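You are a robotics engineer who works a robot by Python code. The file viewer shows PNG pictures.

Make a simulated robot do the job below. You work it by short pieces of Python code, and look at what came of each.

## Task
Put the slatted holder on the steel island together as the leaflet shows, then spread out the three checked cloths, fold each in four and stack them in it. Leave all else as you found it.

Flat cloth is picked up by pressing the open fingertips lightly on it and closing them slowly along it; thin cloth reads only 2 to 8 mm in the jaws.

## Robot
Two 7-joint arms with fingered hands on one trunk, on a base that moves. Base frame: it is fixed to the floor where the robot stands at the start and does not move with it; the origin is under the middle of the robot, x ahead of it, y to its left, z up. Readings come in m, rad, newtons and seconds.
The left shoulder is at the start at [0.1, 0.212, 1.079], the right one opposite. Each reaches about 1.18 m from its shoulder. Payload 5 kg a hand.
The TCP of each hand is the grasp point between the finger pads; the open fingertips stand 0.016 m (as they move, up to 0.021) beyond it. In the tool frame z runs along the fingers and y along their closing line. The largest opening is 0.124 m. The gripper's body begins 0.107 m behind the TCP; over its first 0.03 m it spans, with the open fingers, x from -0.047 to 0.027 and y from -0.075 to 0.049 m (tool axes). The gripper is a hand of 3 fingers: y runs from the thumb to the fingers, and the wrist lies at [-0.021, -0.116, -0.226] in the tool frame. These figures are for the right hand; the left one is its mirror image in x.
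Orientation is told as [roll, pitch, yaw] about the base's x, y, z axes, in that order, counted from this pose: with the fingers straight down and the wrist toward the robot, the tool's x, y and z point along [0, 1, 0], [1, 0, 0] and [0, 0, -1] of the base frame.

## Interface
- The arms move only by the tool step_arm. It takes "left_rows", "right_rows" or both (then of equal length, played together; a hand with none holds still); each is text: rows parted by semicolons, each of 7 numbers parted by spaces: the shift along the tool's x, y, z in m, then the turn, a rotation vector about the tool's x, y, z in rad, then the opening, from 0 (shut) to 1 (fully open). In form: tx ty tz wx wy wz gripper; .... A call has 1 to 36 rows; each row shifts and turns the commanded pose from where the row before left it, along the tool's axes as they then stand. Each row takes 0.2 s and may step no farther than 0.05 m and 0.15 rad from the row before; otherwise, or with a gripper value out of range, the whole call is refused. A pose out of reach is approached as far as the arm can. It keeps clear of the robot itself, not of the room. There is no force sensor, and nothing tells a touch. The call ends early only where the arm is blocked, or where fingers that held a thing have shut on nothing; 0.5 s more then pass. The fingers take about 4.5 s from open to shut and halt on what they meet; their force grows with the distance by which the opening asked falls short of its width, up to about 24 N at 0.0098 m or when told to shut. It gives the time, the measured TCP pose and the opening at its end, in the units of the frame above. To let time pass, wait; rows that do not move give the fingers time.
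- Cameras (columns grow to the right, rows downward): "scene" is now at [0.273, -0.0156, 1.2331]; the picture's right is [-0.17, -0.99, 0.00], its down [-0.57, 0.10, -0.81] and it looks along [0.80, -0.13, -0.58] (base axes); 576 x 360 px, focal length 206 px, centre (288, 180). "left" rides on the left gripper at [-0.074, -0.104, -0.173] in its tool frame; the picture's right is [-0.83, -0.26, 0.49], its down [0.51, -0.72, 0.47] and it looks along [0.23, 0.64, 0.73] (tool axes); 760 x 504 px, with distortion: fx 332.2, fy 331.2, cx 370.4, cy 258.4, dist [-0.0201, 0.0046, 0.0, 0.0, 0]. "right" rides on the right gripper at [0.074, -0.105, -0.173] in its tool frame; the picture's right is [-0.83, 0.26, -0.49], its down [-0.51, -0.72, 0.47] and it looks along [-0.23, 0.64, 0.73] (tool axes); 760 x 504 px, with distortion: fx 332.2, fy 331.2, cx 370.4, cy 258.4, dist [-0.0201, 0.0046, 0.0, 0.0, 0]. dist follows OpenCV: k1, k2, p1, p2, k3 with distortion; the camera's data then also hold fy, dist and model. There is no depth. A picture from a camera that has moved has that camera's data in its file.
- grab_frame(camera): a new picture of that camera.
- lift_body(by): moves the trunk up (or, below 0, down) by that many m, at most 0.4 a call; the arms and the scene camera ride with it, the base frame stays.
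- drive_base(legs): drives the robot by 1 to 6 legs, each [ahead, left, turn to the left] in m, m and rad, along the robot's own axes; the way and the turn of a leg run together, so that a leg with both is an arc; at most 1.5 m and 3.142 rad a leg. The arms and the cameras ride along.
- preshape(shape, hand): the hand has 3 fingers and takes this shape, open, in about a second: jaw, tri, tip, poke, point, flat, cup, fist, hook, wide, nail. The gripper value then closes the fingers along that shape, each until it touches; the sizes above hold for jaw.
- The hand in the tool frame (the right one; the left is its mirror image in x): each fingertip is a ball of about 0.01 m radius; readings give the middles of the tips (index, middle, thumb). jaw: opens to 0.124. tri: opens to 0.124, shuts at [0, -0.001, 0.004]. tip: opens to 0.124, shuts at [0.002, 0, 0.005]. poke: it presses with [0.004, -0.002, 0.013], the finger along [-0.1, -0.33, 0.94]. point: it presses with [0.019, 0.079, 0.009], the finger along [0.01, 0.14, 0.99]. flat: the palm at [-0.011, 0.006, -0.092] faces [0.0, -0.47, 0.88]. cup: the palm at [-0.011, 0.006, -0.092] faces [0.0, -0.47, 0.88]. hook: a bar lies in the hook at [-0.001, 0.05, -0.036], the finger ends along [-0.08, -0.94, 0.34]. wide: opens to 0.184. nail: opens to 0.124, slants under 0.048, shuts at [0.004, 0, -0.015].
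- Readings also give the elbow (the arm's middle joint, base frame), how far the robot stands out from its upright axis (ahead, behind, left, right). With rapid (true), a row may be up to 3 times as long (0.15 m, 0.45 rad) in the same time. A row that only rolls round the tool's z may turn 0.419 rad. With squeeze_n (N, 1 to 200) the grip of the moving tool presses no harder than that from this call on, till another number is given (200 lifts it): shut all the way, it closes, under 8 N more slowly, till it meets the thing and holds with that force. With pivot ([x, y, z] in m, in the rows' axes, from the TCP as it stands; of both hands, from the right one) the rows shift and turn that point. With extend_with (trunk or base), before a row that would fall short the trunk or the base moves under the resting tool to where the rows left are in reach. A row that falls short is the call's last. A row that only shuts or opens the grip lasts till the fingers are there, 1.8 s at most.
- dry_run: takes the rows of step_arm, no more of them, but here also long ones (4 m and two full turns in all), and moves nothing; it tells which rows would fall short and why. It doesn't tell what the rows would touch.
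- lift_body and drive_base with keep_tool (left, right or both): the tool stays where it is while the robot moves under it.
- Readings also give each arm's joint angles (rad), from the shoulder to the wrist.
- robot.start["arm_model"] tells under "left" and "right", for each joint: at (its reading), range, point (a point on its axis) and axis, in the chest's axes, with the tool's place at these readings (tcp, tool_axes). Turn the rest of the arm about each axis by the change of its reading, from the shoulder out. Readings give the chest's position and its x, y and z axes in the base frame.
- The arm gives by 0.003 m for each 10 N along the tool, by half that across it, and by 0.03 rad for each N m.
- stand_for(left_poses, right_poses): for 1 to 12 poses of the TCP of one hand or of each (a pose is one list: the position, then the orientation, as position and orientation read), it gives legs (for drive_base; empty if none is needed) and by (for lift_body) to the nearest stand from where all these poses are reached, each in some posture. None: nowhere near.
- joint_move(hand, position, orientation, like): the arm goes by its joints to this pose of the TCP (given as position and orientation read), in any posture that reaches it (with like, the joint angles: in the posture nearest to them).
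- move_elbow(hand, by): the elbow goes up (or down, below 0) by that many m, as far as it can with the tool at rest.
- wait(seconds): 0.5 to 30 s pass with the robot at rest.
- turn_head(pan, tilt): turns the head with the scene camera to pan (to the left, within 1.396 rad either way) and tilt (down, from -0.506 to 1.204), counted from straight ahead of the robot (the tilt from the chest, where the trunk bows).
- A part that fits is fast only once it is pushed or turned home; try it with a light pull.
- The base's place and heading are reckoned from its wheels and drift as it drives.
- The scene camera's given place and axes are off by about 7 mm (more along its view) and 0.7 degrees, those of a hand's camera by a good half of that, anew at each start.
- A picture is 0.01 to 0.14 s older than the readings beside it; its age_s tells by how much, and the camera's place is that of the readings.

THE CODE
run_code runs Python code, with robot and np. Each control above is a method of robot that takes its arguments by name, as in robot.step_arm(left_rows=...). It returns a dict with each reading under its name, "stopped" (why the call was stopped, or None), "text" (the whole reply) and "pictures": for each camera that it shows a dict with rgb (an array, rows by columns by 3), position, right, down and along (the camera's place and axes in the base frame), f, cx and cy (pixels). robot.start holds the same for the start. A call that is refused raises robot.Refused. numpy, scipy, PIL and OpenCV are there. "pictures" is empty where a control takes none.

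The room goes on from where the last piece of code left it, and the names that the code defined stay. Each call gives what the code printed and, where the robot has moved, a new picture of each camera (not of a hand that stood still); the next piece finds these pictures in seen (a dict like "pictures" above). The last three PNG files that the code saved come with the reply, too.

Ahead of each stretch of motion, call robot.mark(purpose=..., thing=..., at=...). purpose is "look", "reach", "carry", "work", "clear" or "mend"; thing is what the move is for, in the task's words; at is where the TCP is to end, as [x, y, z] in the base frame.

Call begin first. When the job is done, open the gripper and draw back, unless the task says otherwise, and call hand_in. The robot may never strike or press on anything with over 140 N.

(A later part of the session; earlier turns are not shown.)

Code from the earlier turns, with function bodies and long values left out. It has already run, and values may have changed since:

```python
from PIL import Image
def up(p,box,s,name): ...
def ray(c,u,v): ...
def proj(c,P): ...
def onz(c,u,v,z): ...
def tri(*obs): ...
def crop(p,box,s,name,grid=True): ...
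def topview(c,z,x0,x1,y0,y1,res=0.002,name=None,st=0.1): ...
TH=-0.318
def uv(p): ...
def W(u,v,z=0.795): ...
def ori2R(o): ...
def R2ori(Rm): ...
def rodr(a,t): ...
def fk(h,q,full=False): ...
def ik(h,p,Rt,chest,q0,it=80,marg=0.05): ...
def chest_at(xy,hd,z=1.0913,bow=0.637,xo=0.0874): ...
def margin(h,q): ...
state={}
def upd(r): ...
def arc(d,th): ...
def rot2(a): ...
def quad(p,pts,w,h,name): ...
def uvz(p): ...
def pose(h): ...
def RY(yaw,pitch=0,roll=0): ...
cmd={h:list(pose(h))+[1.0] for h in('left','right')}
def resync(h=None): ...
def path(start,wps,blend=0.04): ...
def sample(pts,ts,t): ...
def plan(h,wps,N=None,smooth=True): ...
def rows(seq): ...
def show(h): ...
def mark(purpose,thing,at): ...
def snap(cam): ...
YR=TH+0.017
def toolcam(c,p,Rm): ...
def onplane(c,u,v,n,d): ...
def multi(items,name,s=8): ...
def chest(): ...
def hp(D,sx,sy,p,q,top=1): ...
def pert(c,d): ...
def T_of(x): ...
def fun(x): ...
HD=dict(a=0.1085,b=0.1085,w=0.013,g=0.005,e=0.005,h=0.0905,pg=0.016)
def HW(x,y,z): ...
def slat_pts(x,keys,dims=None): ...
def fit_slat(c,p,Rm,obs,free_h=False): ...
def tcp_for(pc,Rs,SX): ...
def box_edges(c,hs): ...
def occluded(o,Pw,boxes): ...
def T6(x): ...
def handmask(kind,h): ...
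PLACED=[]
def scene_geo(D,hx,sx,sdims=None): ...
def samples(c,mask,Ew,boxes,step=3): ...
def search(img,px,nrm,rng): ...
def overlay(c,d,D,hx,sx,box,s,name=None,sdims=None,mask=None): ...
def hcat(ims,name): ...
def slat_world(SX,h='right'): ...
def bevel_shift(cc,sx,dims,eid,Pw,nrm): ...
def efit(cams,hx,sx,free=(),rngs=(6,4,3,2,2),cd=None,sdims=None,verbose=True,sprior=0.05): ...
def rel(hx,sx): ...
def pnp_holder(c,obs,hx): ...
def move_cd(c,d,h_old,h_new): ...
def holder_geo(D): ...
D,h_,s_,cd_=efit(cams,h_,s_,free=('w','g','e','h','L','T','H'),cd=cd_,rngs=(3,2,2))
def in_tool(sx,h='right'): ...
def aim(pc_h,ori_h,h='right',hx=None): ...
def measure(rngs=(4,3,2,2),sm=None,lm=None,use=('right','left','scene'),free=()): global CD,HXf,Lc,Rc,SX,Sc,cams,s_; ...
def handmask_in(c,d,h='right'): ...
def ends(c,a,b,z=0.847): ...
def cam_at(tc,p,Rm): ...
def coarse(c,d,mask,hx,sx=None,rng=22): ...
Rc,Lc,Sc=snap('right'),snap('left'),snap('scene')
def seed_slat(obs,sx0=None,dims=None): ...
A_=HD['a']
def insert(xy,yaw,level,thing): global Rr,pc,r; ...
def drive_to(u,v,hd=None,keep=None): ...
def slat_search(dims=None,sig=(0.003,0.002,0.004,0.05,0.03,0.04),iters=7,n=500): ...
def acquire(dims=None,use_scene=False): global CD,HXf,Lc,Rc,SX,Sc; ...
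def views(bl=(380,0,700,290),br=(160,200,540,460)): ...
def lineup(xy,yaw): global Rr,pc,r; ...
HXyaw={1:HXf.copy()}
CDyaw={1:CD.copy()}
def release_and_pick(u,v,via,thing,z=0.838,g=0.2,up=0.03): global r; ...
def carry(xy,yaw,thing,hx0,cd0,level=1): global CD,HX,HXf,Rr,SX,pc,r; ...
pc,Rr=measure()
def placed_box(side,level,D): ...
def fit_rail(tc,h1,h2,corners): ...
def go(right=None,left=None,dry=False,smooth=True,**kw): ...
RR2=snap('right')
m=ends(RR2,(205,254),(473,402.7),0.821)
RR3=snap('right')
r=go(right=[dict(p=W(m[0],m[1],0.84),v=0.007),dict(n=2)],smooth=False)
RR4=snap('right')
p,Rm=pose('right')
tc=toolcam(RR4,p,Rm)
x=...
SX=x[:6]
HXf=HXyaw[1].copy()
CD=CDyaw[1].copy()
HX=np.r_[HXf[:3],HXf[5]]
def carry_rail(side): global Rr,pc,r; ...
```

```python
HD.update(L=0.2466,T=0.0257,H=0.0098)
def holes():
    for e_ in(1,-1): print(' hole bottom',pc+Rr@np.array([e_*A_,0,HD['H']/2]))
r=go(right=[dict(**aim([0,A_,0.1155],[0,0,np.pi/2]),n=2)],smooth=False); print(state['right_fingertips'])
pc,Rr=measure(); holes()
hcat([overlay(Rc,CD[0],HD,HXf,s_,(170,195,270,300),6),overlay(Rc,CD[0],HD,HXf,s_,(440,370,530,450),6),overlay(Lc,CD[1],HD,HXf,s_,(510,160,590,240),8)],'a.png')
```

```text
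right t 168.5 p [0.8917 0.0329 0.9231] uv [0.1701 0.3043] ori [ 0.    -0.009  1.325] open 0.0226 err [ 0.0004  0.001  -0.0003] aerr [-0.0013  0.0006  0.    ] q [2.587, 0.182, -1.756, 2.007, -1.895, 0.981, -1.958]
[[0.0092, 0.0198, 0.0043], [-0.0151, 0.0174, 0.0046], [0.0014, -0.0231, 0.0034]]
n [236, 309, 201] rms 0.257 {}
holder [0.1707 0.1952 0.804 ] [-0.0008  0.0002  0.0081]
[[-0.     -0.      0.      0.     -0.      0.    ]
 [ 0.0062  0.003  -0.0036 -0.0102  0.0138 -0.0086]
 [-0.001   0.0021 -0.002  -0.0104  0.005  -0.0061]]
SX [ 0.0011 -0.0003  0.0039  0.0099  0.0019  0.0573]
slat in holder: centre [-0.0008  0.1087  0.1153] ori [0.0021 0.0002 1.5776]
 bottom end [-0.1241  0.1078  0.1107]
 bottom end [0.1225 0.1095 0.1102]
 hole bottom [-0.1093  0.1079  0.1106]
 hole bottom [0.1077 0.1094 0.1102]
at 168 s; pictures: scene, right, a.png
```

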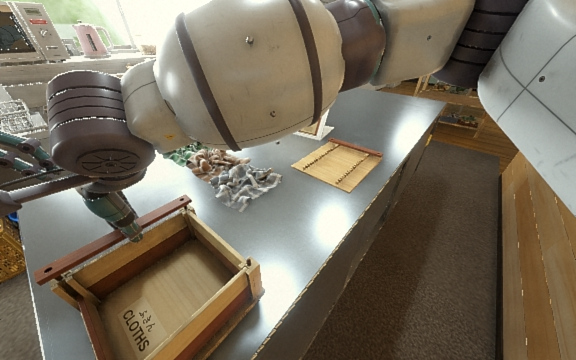

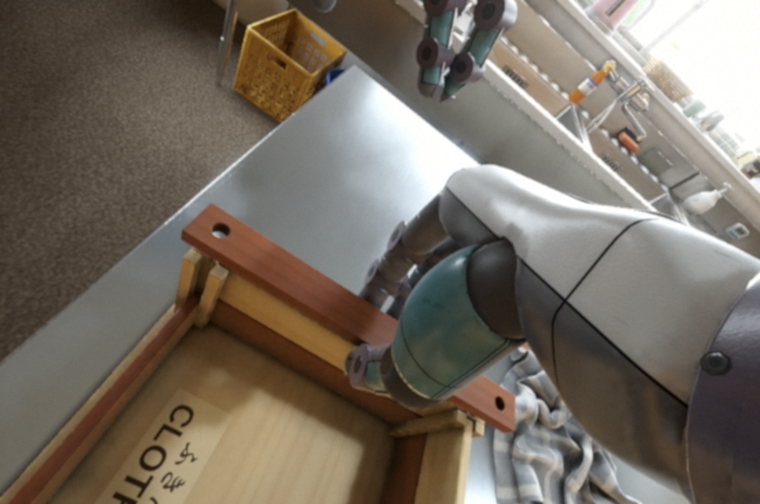

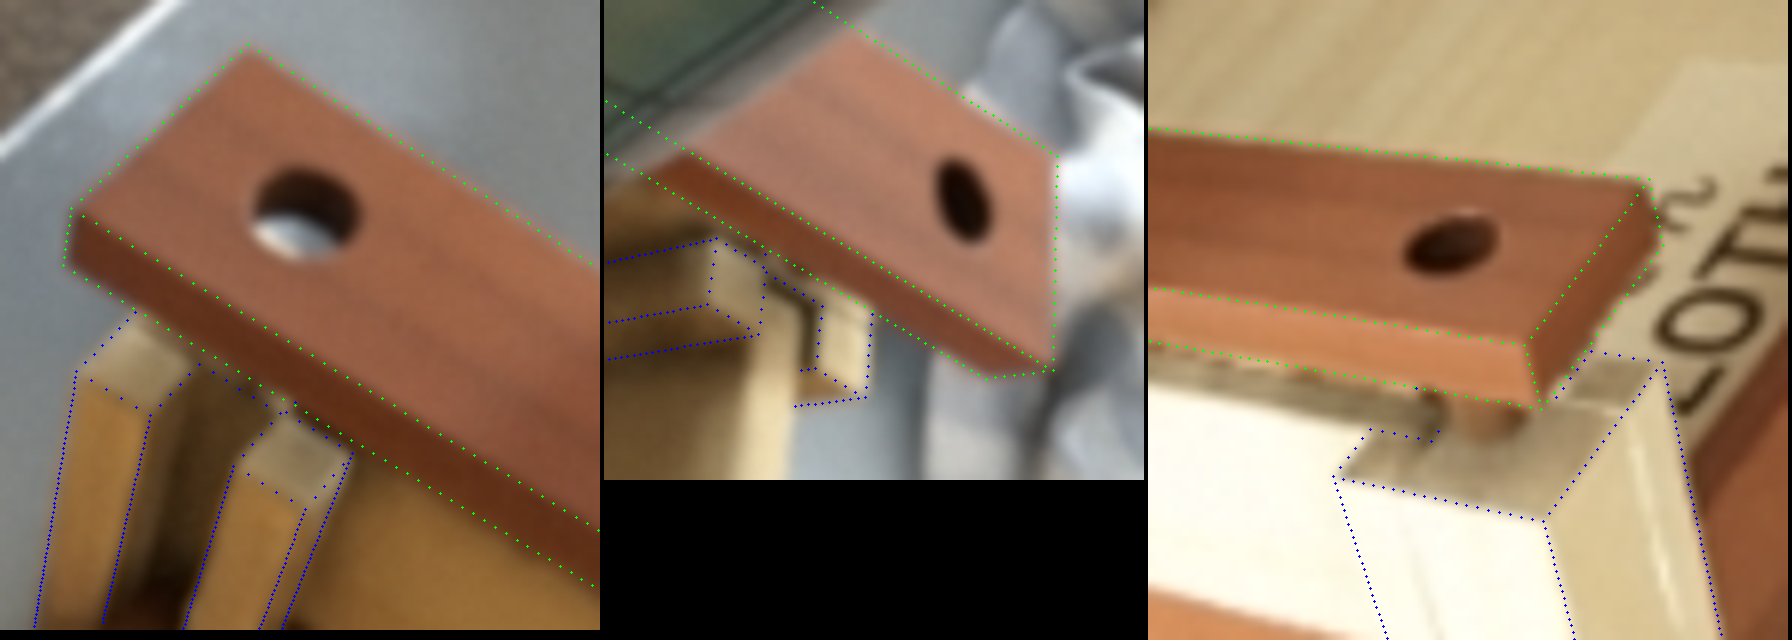

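```python
mark("work","rail",HW(0,A_,0.101))
r=go(right=[dict(**aim([0,A_,0.114],[0,0,np.pi/2]),n=1),dict(**aim([0,A_,0.1045],[0,0,np.pi/2]),n=3)],smooth=False); print(state['right_fingertips'])
pc,Rr=measure(); holes()
def railviews(bl=(510,160,600,250)):
    hcat([overlay(Rc,CD[0],HD,HXf,s_,(170,185,270,300),6),overlay(Rc,CD[0],HD,HXf,s_,(440,365,540,450),6),overlay(Lc,CD[1],HD,HXf,s_,bl,8)],'a.png')
railviews()
```

```text
right t 169.5 p [0.8931 0.0323 0.9127] uv [0.1716 0.3042] ori [ 0.    -0.009  1.314] open 0.0226 err [0.0012 0.0009 0.0001] aerr [-0.0008  0.0026 -0.0042] q [2.574, 0.18, -1.768, 2.011, -1.92, 0.983, -1.937]
[[0.0092, 0.0198, 0.0043], [-0.0151, 0.0174, 0.0046], [0.0014, -0.0231, 0.0034]]
n [231, 289, 189] rms 0.248 {}
holder [0.1707 0.1953 0.8039] [-0.0003 -0.0009  0.0073]
[[-0.     -0.      0.      0.     -0.      0.    ]
 [ 0.0062  0.003  -0.0036 -0.0097  0.0124 -0.0096]
 [-0.0022  0.0013 -0.003  -0.0081  0.0018 -0.0061]]
SX [ 0.0009 -0.0001  0.004   0.0068  0.0025  0.0556]
slat in holder: centre [0.0008 0.1088 0.1048] ori [ 0.0037 -0.0022  1.5691]
 bottom end [-0.1225  0.1091  0.1004]
 bottom end [0.1241 0.1086 0.0994]
 hole bottom [-0.1077  0.109   0.1003]
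 hole bottom [0.1093 0.1087 0.0995]
at 170 s; pictures: scene, right, a.png
```

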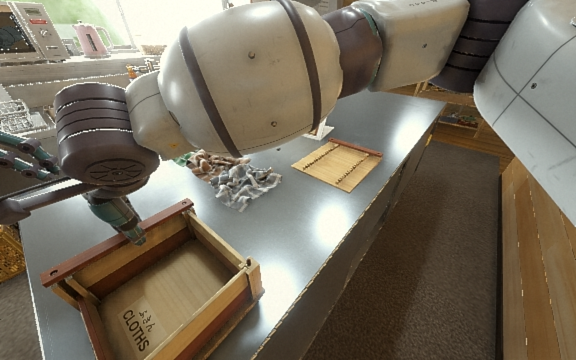

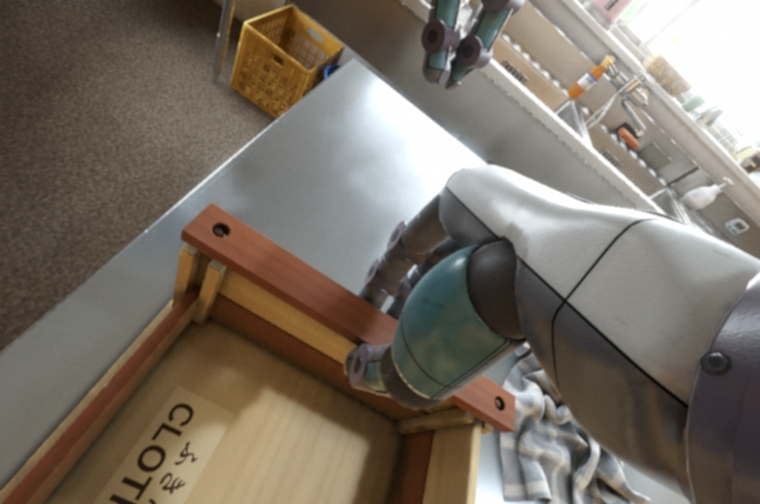

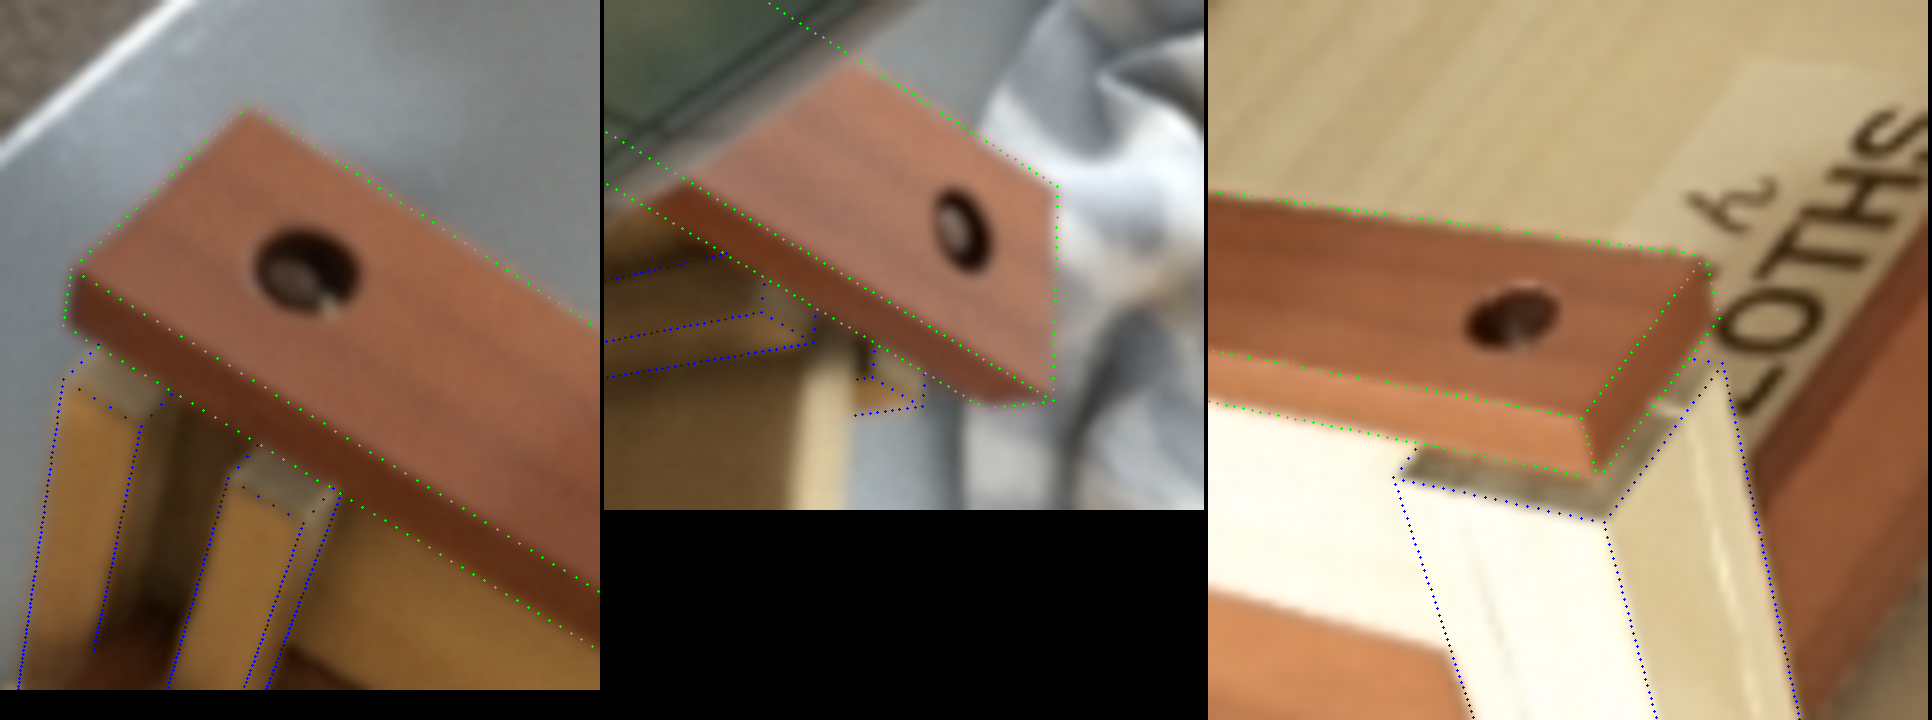

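```python
r=go(right=[dict(**aim([0.0003,A_,0.0955],[0,0,np.pi/2]),n=3)],smooth=False); print(state['right_fingertips'])
pc,Rr=measure(); holes(); railviews()
```

```text
right t 170.4 p [0.8923 0.0323 0.9047] uv [0.1708 0.304 ] ori [ 0.    -0.011  1.316] open 0.0226 err [0.001  0.001  0.0014] aerr [ 0.0043  0.005  -0.0038] q [2.562, 0.178, -1.775, 2.014, -1.941, 0.983, -1.927]
[[0.0092, 0.0198, 0.0043], [-0.0151, 0.0174, 0.0046], [0.0014, -0.0231, 0.0034]]
n [208, 276, 187] rms 0.222 {}
holder [0.1709 0.1953 0.8041] [ 0.0004 -0.0013  0.0088]
[[-0.     -0.      0.      0.     -0.      0.    ]
 [ 0.0058  0.0022 -0.0027 -0.008   0.0123 -0.008 ]
 [-0.0009  0.0018 -0.0023 -0.0096  0.004  -0.0052]]
SX [ 0.0008 -0.0003  0.0033  0.0121 -0.0014  0.056 ]
slat in holder: centre [0.0002 0.1084 0.0972] ori [0.0001 0.0016 1.5692]
 bottom end [-0.1231  0.1086  0.0923]
 bottom end [0.1235 0.1082 0.0923]
 hole bottom [-0.1083  0.1085  0.0923]
 hole bottom [0.1087 0.1082 0.0923]
at 170 s; pictures: scene, right, a.png
```

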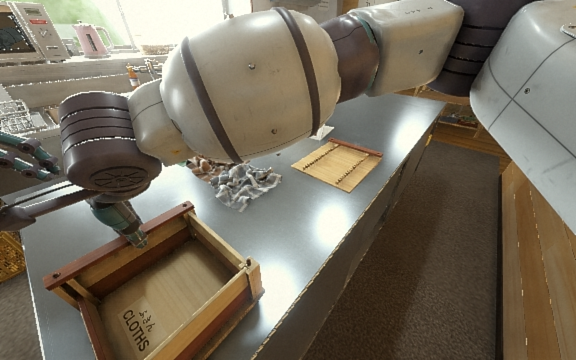

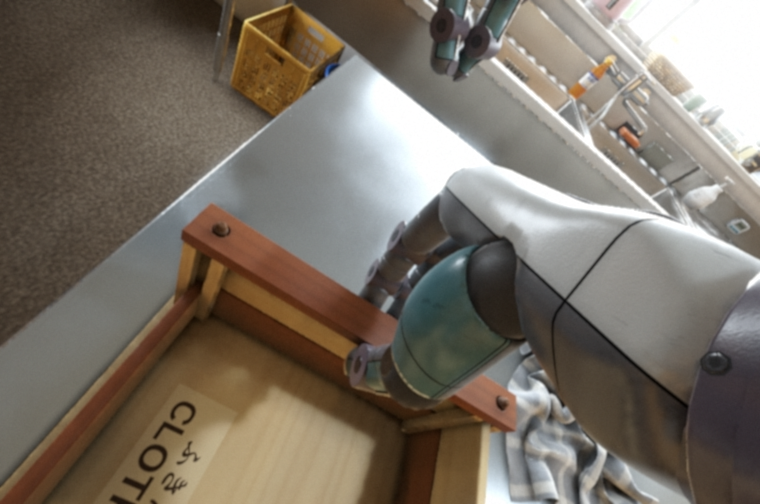

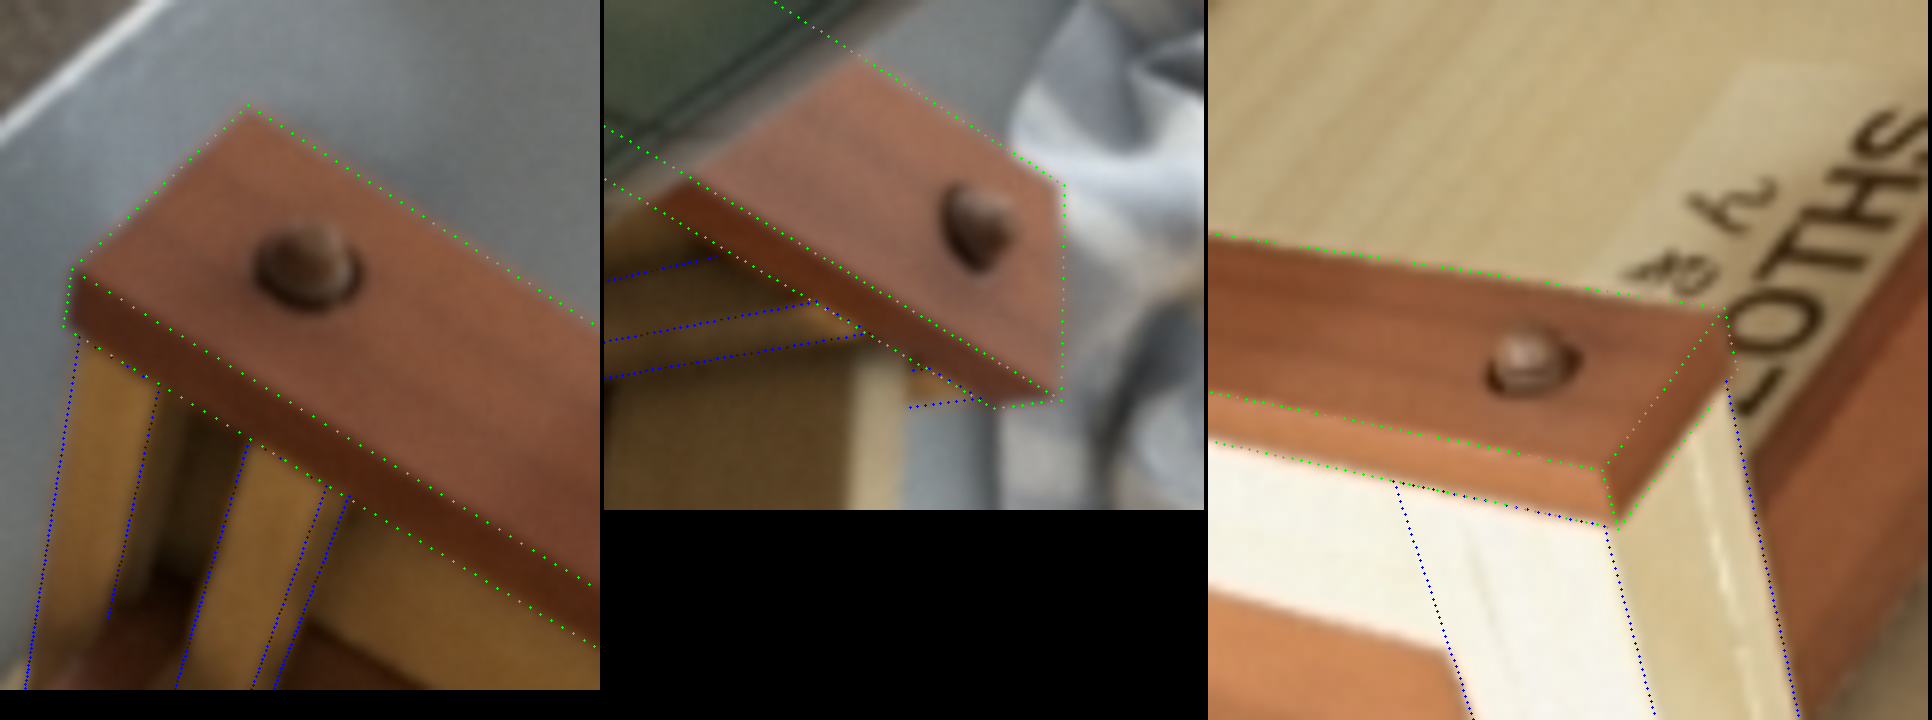

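```python
PLACED.append(('L',2))
p_=cmd['right'][0]
mark("clear","rail",p_+[0,0,0.05])
r=go(right=[dict(g=0.33,n=1)])
mark("reach","rail",W(0.965,0.217,0.8215))
r=go(right=[dict(p=p_+[0,0,0.03],v=0.02),dict(p=W(0.2,0.295,0.965)),dict(p=W(0.36,0.27,0.965),R=RY(TH+1.1)),dict(p=W(0.93,0.217,0.89),R=RY(TH+0.008,-0.03)),dict(p=W(0.965,0.217,0.845),v=0.02)])
RR2=snap('right'); crop(RR2,(150,150,560,480),4,'a.png')
```

```text
right t 171.8 p [0.8922 0.0324 0.9036] uv [0.1707 0.304 ] ori [ 0.    -0.009  1.314] open 0.0404 err [0.0009 0.0011 0.0003] aerr [ 0.0024  0.0055 -0.0058] q [2.562, 0.178, -1.775, 2.014, -1.943, 0.981, -1.925]
right t 177.3 p [ 1.62   -0.3003  0.8452] uv [0.966  0.2156] ori [ 0.002 -0.032 -0.316] open 0.0404 err [ 0.0005 -0.0017  0.0002] aerr [ 0.0013 -0.0025 -0.0059] q [2.386, 0.508, -2.023, 0.932, -1.899, 1.164, -1.772]
at 177 s; pictures: scene, right, a.png
```

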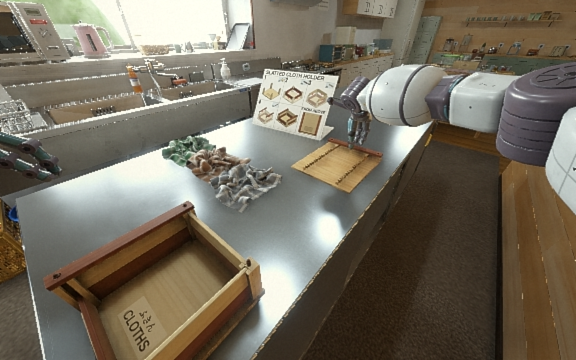

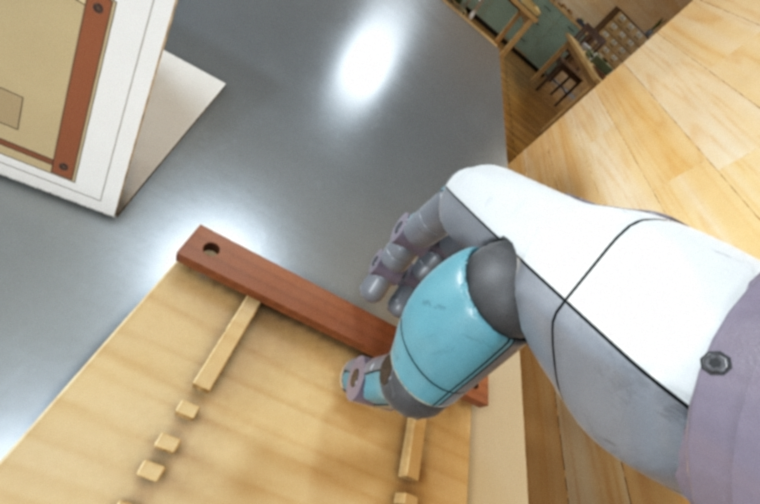

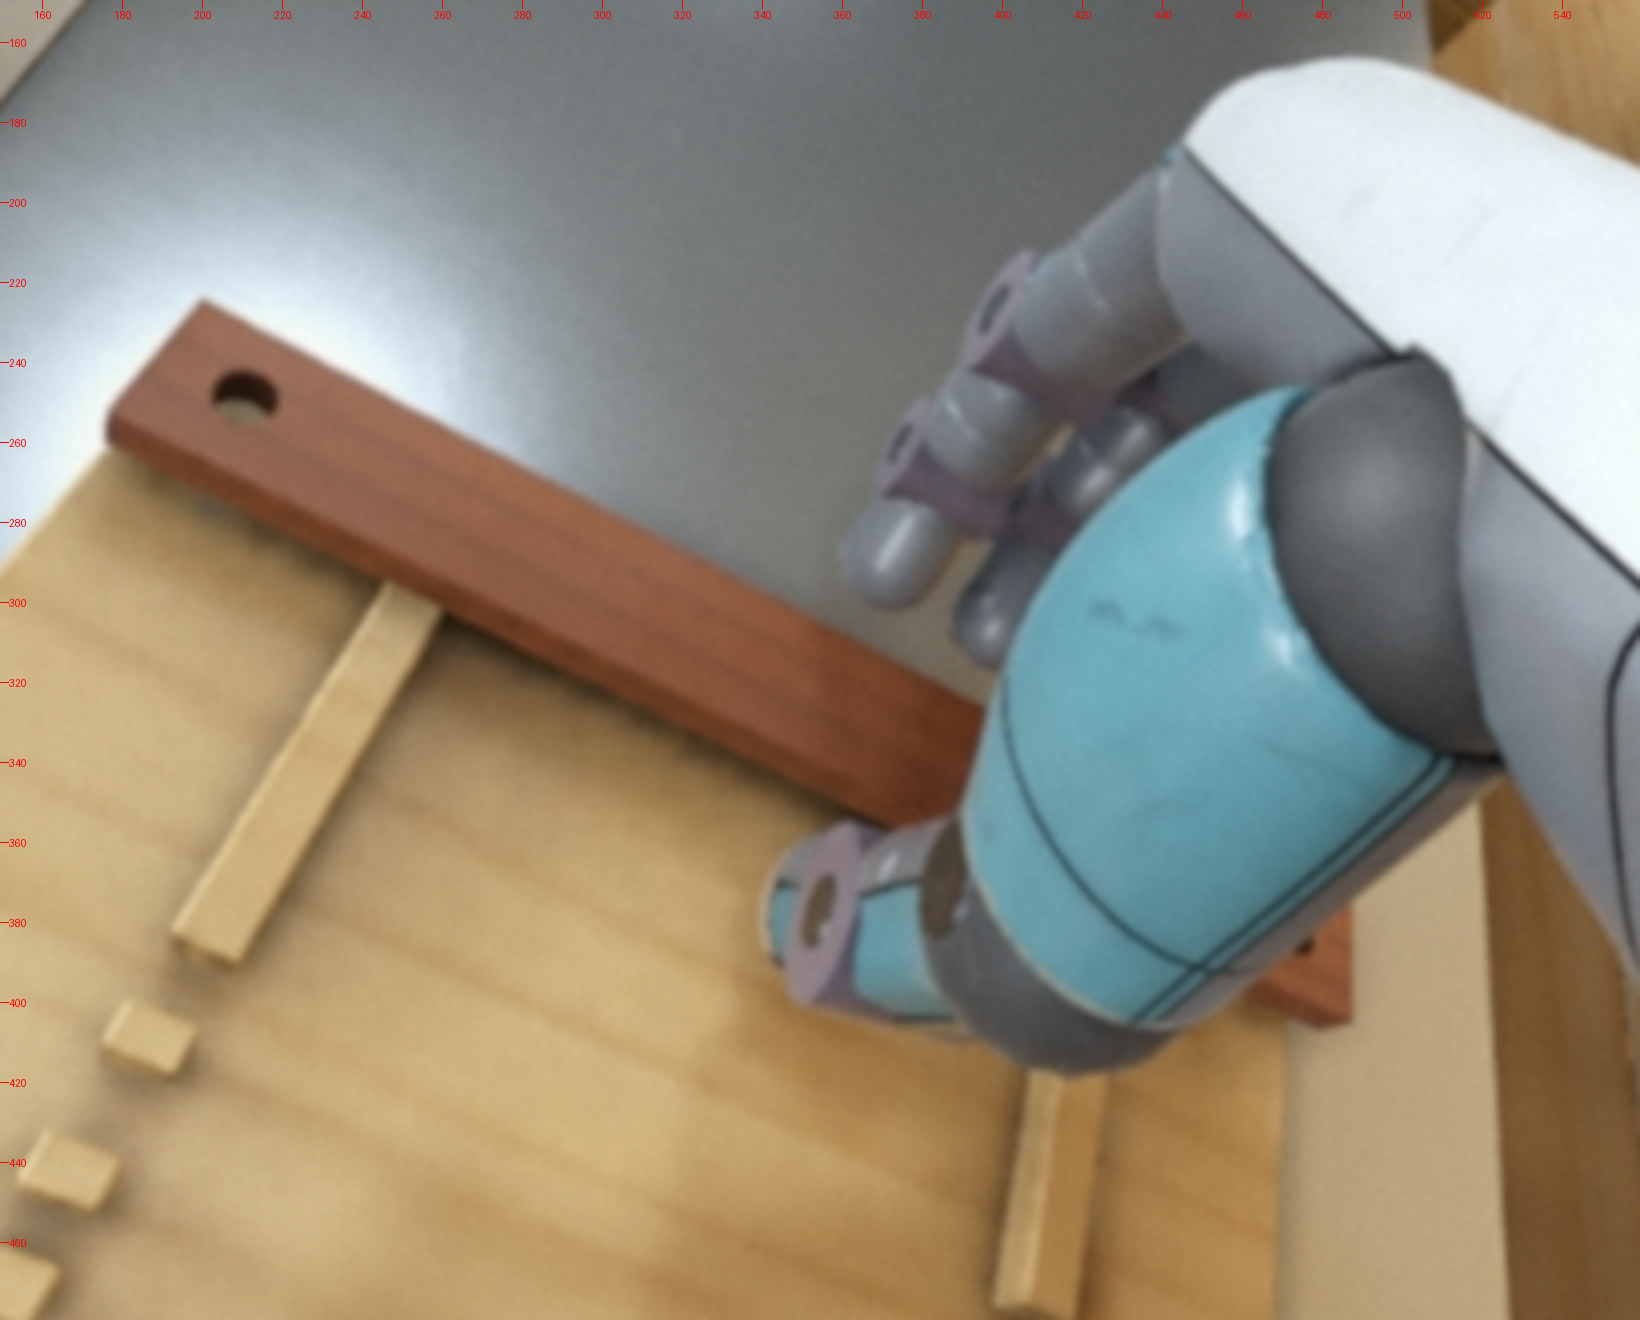

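```python
import inspect
m=ends(RR2,(210.5,249),(473.5,381),0.821)
print(m)
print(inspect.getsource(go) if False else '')
print(cmd['right'][0], uvz(cmd['right'][0]), cmd['right'][2])
print(SX, HXyaw, CDyaw)
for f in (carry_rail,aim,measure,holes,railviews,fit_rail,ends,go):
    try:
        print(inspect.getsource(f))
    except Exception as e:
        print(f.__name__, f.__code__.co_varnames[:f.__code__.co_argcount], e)
```

```text
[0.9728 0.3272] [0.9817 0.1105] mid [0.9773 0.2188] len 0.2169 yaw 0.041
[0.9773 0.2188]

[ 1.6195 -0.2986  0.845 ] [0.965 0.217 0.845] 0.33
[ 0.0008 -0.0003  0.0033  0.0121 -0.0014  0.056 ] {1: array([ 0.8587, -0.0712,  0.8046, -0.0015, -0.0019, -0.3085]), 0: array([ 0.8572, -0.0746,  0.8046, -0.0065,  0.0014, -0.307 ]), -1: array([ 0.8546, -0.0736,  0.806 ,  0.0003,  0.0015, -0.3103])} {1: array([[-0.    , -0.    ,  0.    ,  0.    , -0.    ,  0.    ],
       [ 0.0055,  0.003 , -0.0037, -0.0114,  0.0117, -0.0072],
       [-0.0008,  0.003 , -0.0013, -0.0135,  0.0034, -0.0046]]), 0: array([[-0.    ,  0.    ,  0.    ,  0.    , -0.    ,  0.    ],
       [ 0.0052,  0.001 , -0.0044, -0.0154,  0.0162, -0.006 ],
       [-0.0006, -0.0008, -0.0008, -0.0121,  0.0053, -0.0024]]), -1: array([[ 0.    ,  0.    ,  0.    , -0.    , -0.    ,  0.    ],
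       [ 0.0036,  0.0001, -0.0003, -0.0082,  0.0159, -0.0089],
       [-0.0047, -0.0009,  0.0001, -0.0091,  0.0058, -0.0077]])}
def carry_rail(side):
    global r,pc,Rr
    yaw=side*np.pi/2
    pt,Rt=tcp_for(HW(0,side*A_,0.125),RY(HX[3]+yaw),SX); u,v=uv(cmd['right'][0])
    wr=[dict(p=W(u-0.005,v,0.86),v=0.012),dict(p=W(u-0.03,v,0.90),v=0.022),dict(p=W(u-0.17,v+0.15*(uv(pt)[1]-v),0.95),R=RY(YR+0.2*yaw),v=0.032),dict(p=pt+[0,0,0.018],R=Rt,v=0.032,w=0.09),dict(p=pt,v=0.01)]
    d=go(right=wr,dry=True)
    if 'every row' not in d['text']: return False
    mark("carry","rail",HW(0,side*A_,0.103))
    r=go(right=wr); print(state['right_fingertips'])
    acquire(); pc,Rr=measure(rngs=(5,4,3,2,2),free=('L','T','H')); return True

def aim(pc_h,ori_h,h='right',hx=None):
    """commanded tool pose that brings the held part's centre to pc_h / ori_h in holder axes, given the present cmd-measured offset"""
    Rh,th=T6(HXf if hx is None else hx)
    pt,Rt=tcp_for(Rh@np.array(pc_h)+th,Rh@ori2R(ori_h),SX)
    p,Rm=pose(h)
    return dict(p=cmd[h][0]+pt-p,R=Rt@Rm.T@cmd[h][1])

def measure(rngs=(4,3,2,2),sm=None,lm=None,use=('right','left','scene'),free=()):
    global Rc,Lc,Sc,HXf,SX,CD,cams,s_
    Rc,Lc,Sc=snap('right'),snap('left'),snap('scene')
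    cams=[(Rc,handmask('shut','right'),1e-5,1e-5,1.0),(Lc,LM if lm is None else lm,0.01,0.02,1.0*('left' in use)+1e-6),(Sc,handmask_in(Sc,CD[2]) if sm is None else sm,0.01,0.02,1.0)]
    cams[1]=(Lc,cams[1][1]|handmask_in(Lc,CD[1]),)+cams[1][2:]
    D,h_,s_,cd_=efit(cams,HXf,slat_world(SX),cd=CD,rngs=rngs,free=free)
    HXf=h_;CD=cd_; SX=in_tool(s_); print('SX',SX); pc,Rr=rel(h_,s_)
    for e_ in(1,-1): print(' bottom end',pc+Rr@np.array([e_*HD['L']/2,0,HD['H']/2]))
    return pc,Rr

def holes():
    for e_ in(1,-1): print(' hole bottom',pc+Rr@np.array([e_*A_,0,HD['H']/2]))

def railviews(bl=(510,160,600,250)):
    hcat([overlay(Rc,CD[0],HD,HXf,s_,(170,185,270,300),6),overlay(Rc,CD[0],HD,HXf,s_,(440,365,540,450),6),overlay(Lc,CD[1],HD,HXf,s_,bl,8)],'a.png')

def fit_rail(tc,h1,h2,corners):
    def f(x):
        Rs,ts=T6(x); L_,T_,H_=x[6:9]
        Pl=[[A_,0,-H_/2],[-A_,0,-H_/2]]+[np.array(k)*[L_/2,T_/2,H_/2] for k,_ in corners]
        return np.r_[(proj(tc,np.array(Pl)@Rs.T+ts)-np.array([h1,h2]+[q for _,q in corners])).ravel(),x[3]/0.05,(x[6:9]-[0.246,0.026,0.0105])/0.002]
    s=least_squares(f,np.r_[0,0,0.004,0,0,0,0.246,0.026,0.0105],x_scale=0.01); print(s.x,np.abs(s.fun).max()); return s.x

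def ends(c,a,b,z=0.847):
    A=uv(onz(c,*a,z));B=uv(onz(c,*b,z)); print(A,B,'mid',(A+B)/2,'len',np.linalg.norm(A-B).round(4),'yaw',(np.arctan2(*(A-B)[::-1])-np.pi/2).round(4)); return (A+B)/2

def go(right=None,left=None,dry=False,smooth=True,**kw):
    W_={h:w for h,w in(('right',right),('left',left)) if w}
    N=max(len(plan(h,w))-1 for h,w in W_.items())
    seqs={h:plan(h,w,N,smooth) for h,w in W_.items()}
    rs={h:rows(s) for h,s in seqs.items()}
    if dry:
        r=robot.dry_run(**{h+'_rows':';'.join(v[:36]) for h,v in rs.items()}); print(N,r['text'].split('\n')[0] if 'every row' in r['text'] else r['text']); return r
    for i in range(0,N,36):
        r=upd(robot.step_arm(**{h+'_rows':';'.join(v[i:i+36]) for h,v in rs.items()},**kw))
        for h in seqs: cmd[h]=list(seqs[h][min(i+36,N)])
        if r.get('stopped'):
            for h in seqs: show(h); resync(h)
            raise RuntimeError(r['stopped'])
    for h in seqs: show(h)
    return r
at 177 s; pictures: none, as the robot has not moved
```

```python
RR3=snap('right')
ends(RR2,(177,253),(487.5,404.5),0.821)
print(uv(onz(RR2,200,224,0.821)))
hcat([crop(RR3,(160,200,260,300),5),crop(RR3,(430,340,530,440),5)],'a.png')
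from PIL import Image
Image.fromarray(RR3['rgb']).save('b.png')
```

```text
[0.9595 0.3404] [0.969  0.0952] mid [0.9642 0.2178] len 0.2454 yaw 0.0388
[0.9852 0.342 ]
Traceback (most recent call last):
  File "code88", line 4, in <module>
    hcat([crop(RR3,(160,200,260,300),5),crop(RR3,(430,340,530,440),5)],'a.png')
          ~~~~^^^^^^^^^^^^^^^^^^^^^^^^^
TypeError: crop() missing 1 required positional argument: 'name'
at 177 s; pictures: none, as the robot has not moved
```

```python
Image=__import__('PIL.Image').Image
Image.fromarray(RR3['rgb']).resize((1520,1008)).save('b.png')
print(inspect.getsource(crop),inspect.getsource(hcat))
```

```text
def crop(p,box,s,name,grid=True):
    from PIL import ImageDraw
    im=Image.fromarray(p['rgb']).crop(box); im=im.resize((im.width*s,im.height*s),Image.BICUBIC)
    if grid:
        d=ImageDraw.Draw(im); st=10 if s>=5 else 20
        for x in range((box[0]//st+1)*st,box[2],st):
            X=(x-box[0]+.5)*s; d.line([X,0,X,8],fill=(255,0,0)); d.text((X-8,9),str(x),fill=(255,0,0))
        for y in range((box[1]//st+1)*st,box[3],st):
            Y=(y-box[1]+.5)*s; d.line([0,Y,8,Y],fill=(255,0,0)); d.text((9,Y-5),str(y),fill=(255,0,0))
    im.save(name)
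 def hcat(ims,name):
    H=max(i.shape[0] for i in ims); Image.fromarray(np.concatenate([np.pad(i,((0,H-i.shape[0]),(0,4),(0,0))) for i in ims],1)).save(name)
at 177 s; pictures: b.png
```

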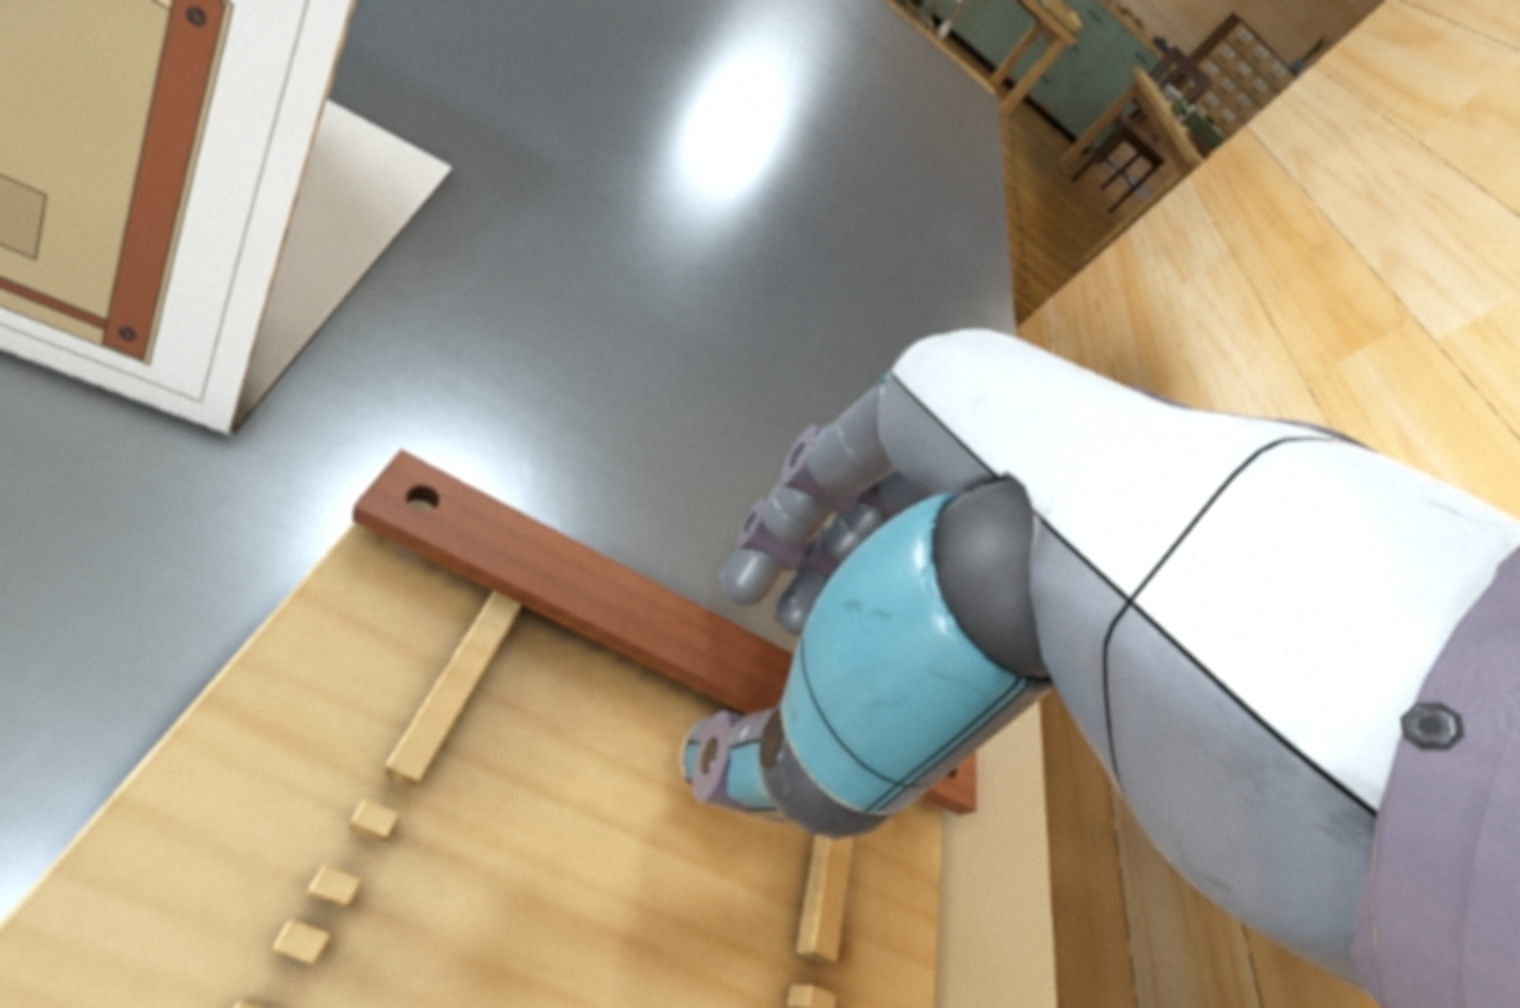

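```python
pg=W(0.977,0.2183,0.8215)
mark("reach","rail",pg)
r=go(right=[dict(p=pg+[0,0,0.012],R=RY(TH+0.05,-0.03),g=0.30,v=0.012),dict(p=pg,g=0.28,v=0.006)])
print(uvz(pose('right')[0]),state['right_fingertips'])
RR4=snap('right')
Image.fromarray(RR4['rgb']).resize((1520,1008)).save('b.png')
```

```text
right t 178.4 p [ 1.6314 -0.3027  0.8225] uv [0.9776 0.2168] ori [ 0.    -0.031 -0.276] open 0.0355 err [ 0.0001 -0.0016  0.001 ] aerr [-0.0003 -0.001  -0.008 ] q [2.346, 0.499, -2.018, 0.881, -1.897, 1.108, -1.826]
[0.9776 0.2168 0.8225] [[0.0077, 0.0273, 0.005], [-0.0153, 0.0266, 0.0047], [-0.0001, -0.0291, 0.0028]]
at 178 s; pictures: scene, right, b.png
```

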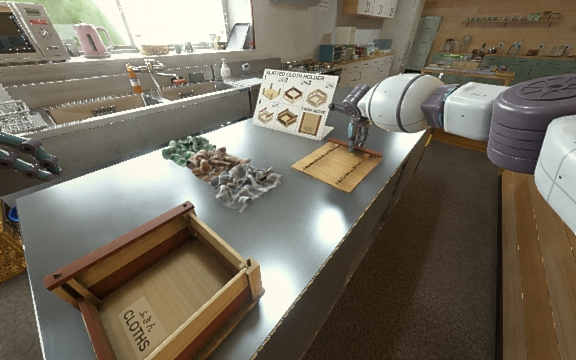

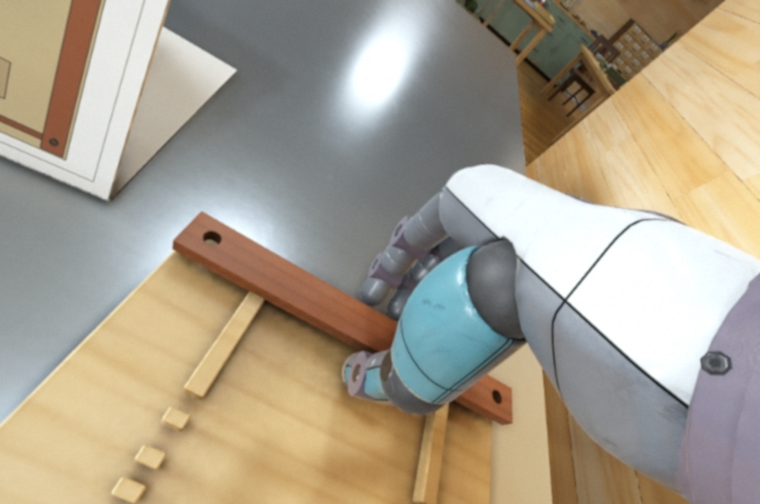

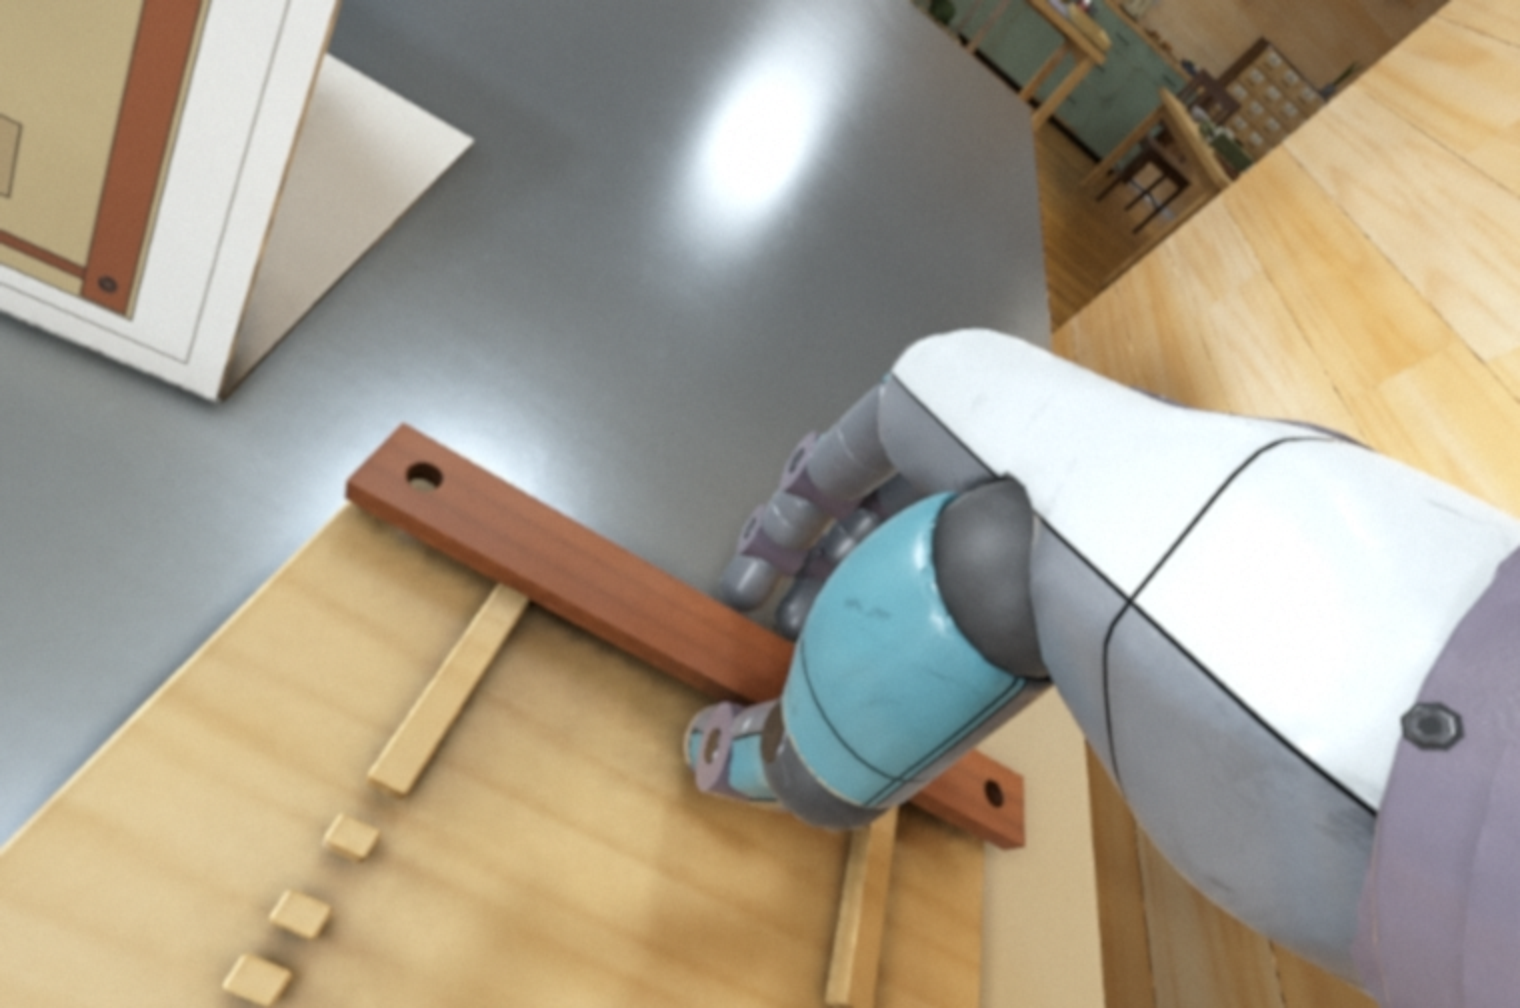

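```python
m=ends(RR4,(211.5,237.5),(496.5,396.5),0.821)
pg=cmd['right'][0].copy()
r=go(right=[dict(p=pg+[0,0,-0.0005],g=0.28,n=1),dict(g=0,n=1)],squeeze_n=5,smooth=False)
print(state['right_fingertips'])
mark("carry","rail",HW(0,-A_,0.103))
r=go(right=[dict(p=cmd['right'][0]+[0,0,0.02],v=0.006)])
print(state['right_fingertips'])
RR5=snap('right')
Image.fromarray(RR5['rgb']).resize((1520,1008)).save('b.png')
```

```text
[0.9733 0.3274] [0.9809 0.1106] mid [0.9771 0.219 ] len 0.2169 yaw 0.035
right t 179.9 p [ 1.6312 -0.3023  0.8222] uv [0.9773 0.2172] ori [ 0.    -0.031 -0.276] open 0.0226 err [-0.0001 -0.0012  0.0012] aerr [-0.0003 -0.001  -0.008 ] q [2.346, 0.499, -2.018, 0.881, -1.897, 1.107, -1.824]
[[0.0089, 0.0196, 0.0044], [-0.015, 0.0203, 0.005], [0.0002, -0.0231, 0.0026]]
right t 181.0 p [ 1.6317 -0.3025  0.842 ] uv [0.9778 0.2171] ori [ 0.001 -0.031 -0.276] open 0.0209 err [ 0.0004 -0.0014  0.001 ] aerr [ 0.0007 -0.0012 -0.008 ] q [2.367, 0.501, -2.009, 0.885, -1.89, 1.126, -1.84]
[[0.0089, 0.0196, 0.0044], [-0.015, 0.0203, 0.005], [-0.0002, -0.0241, 0.004]]
at 181 s; pictures: scene, right, b.png
```

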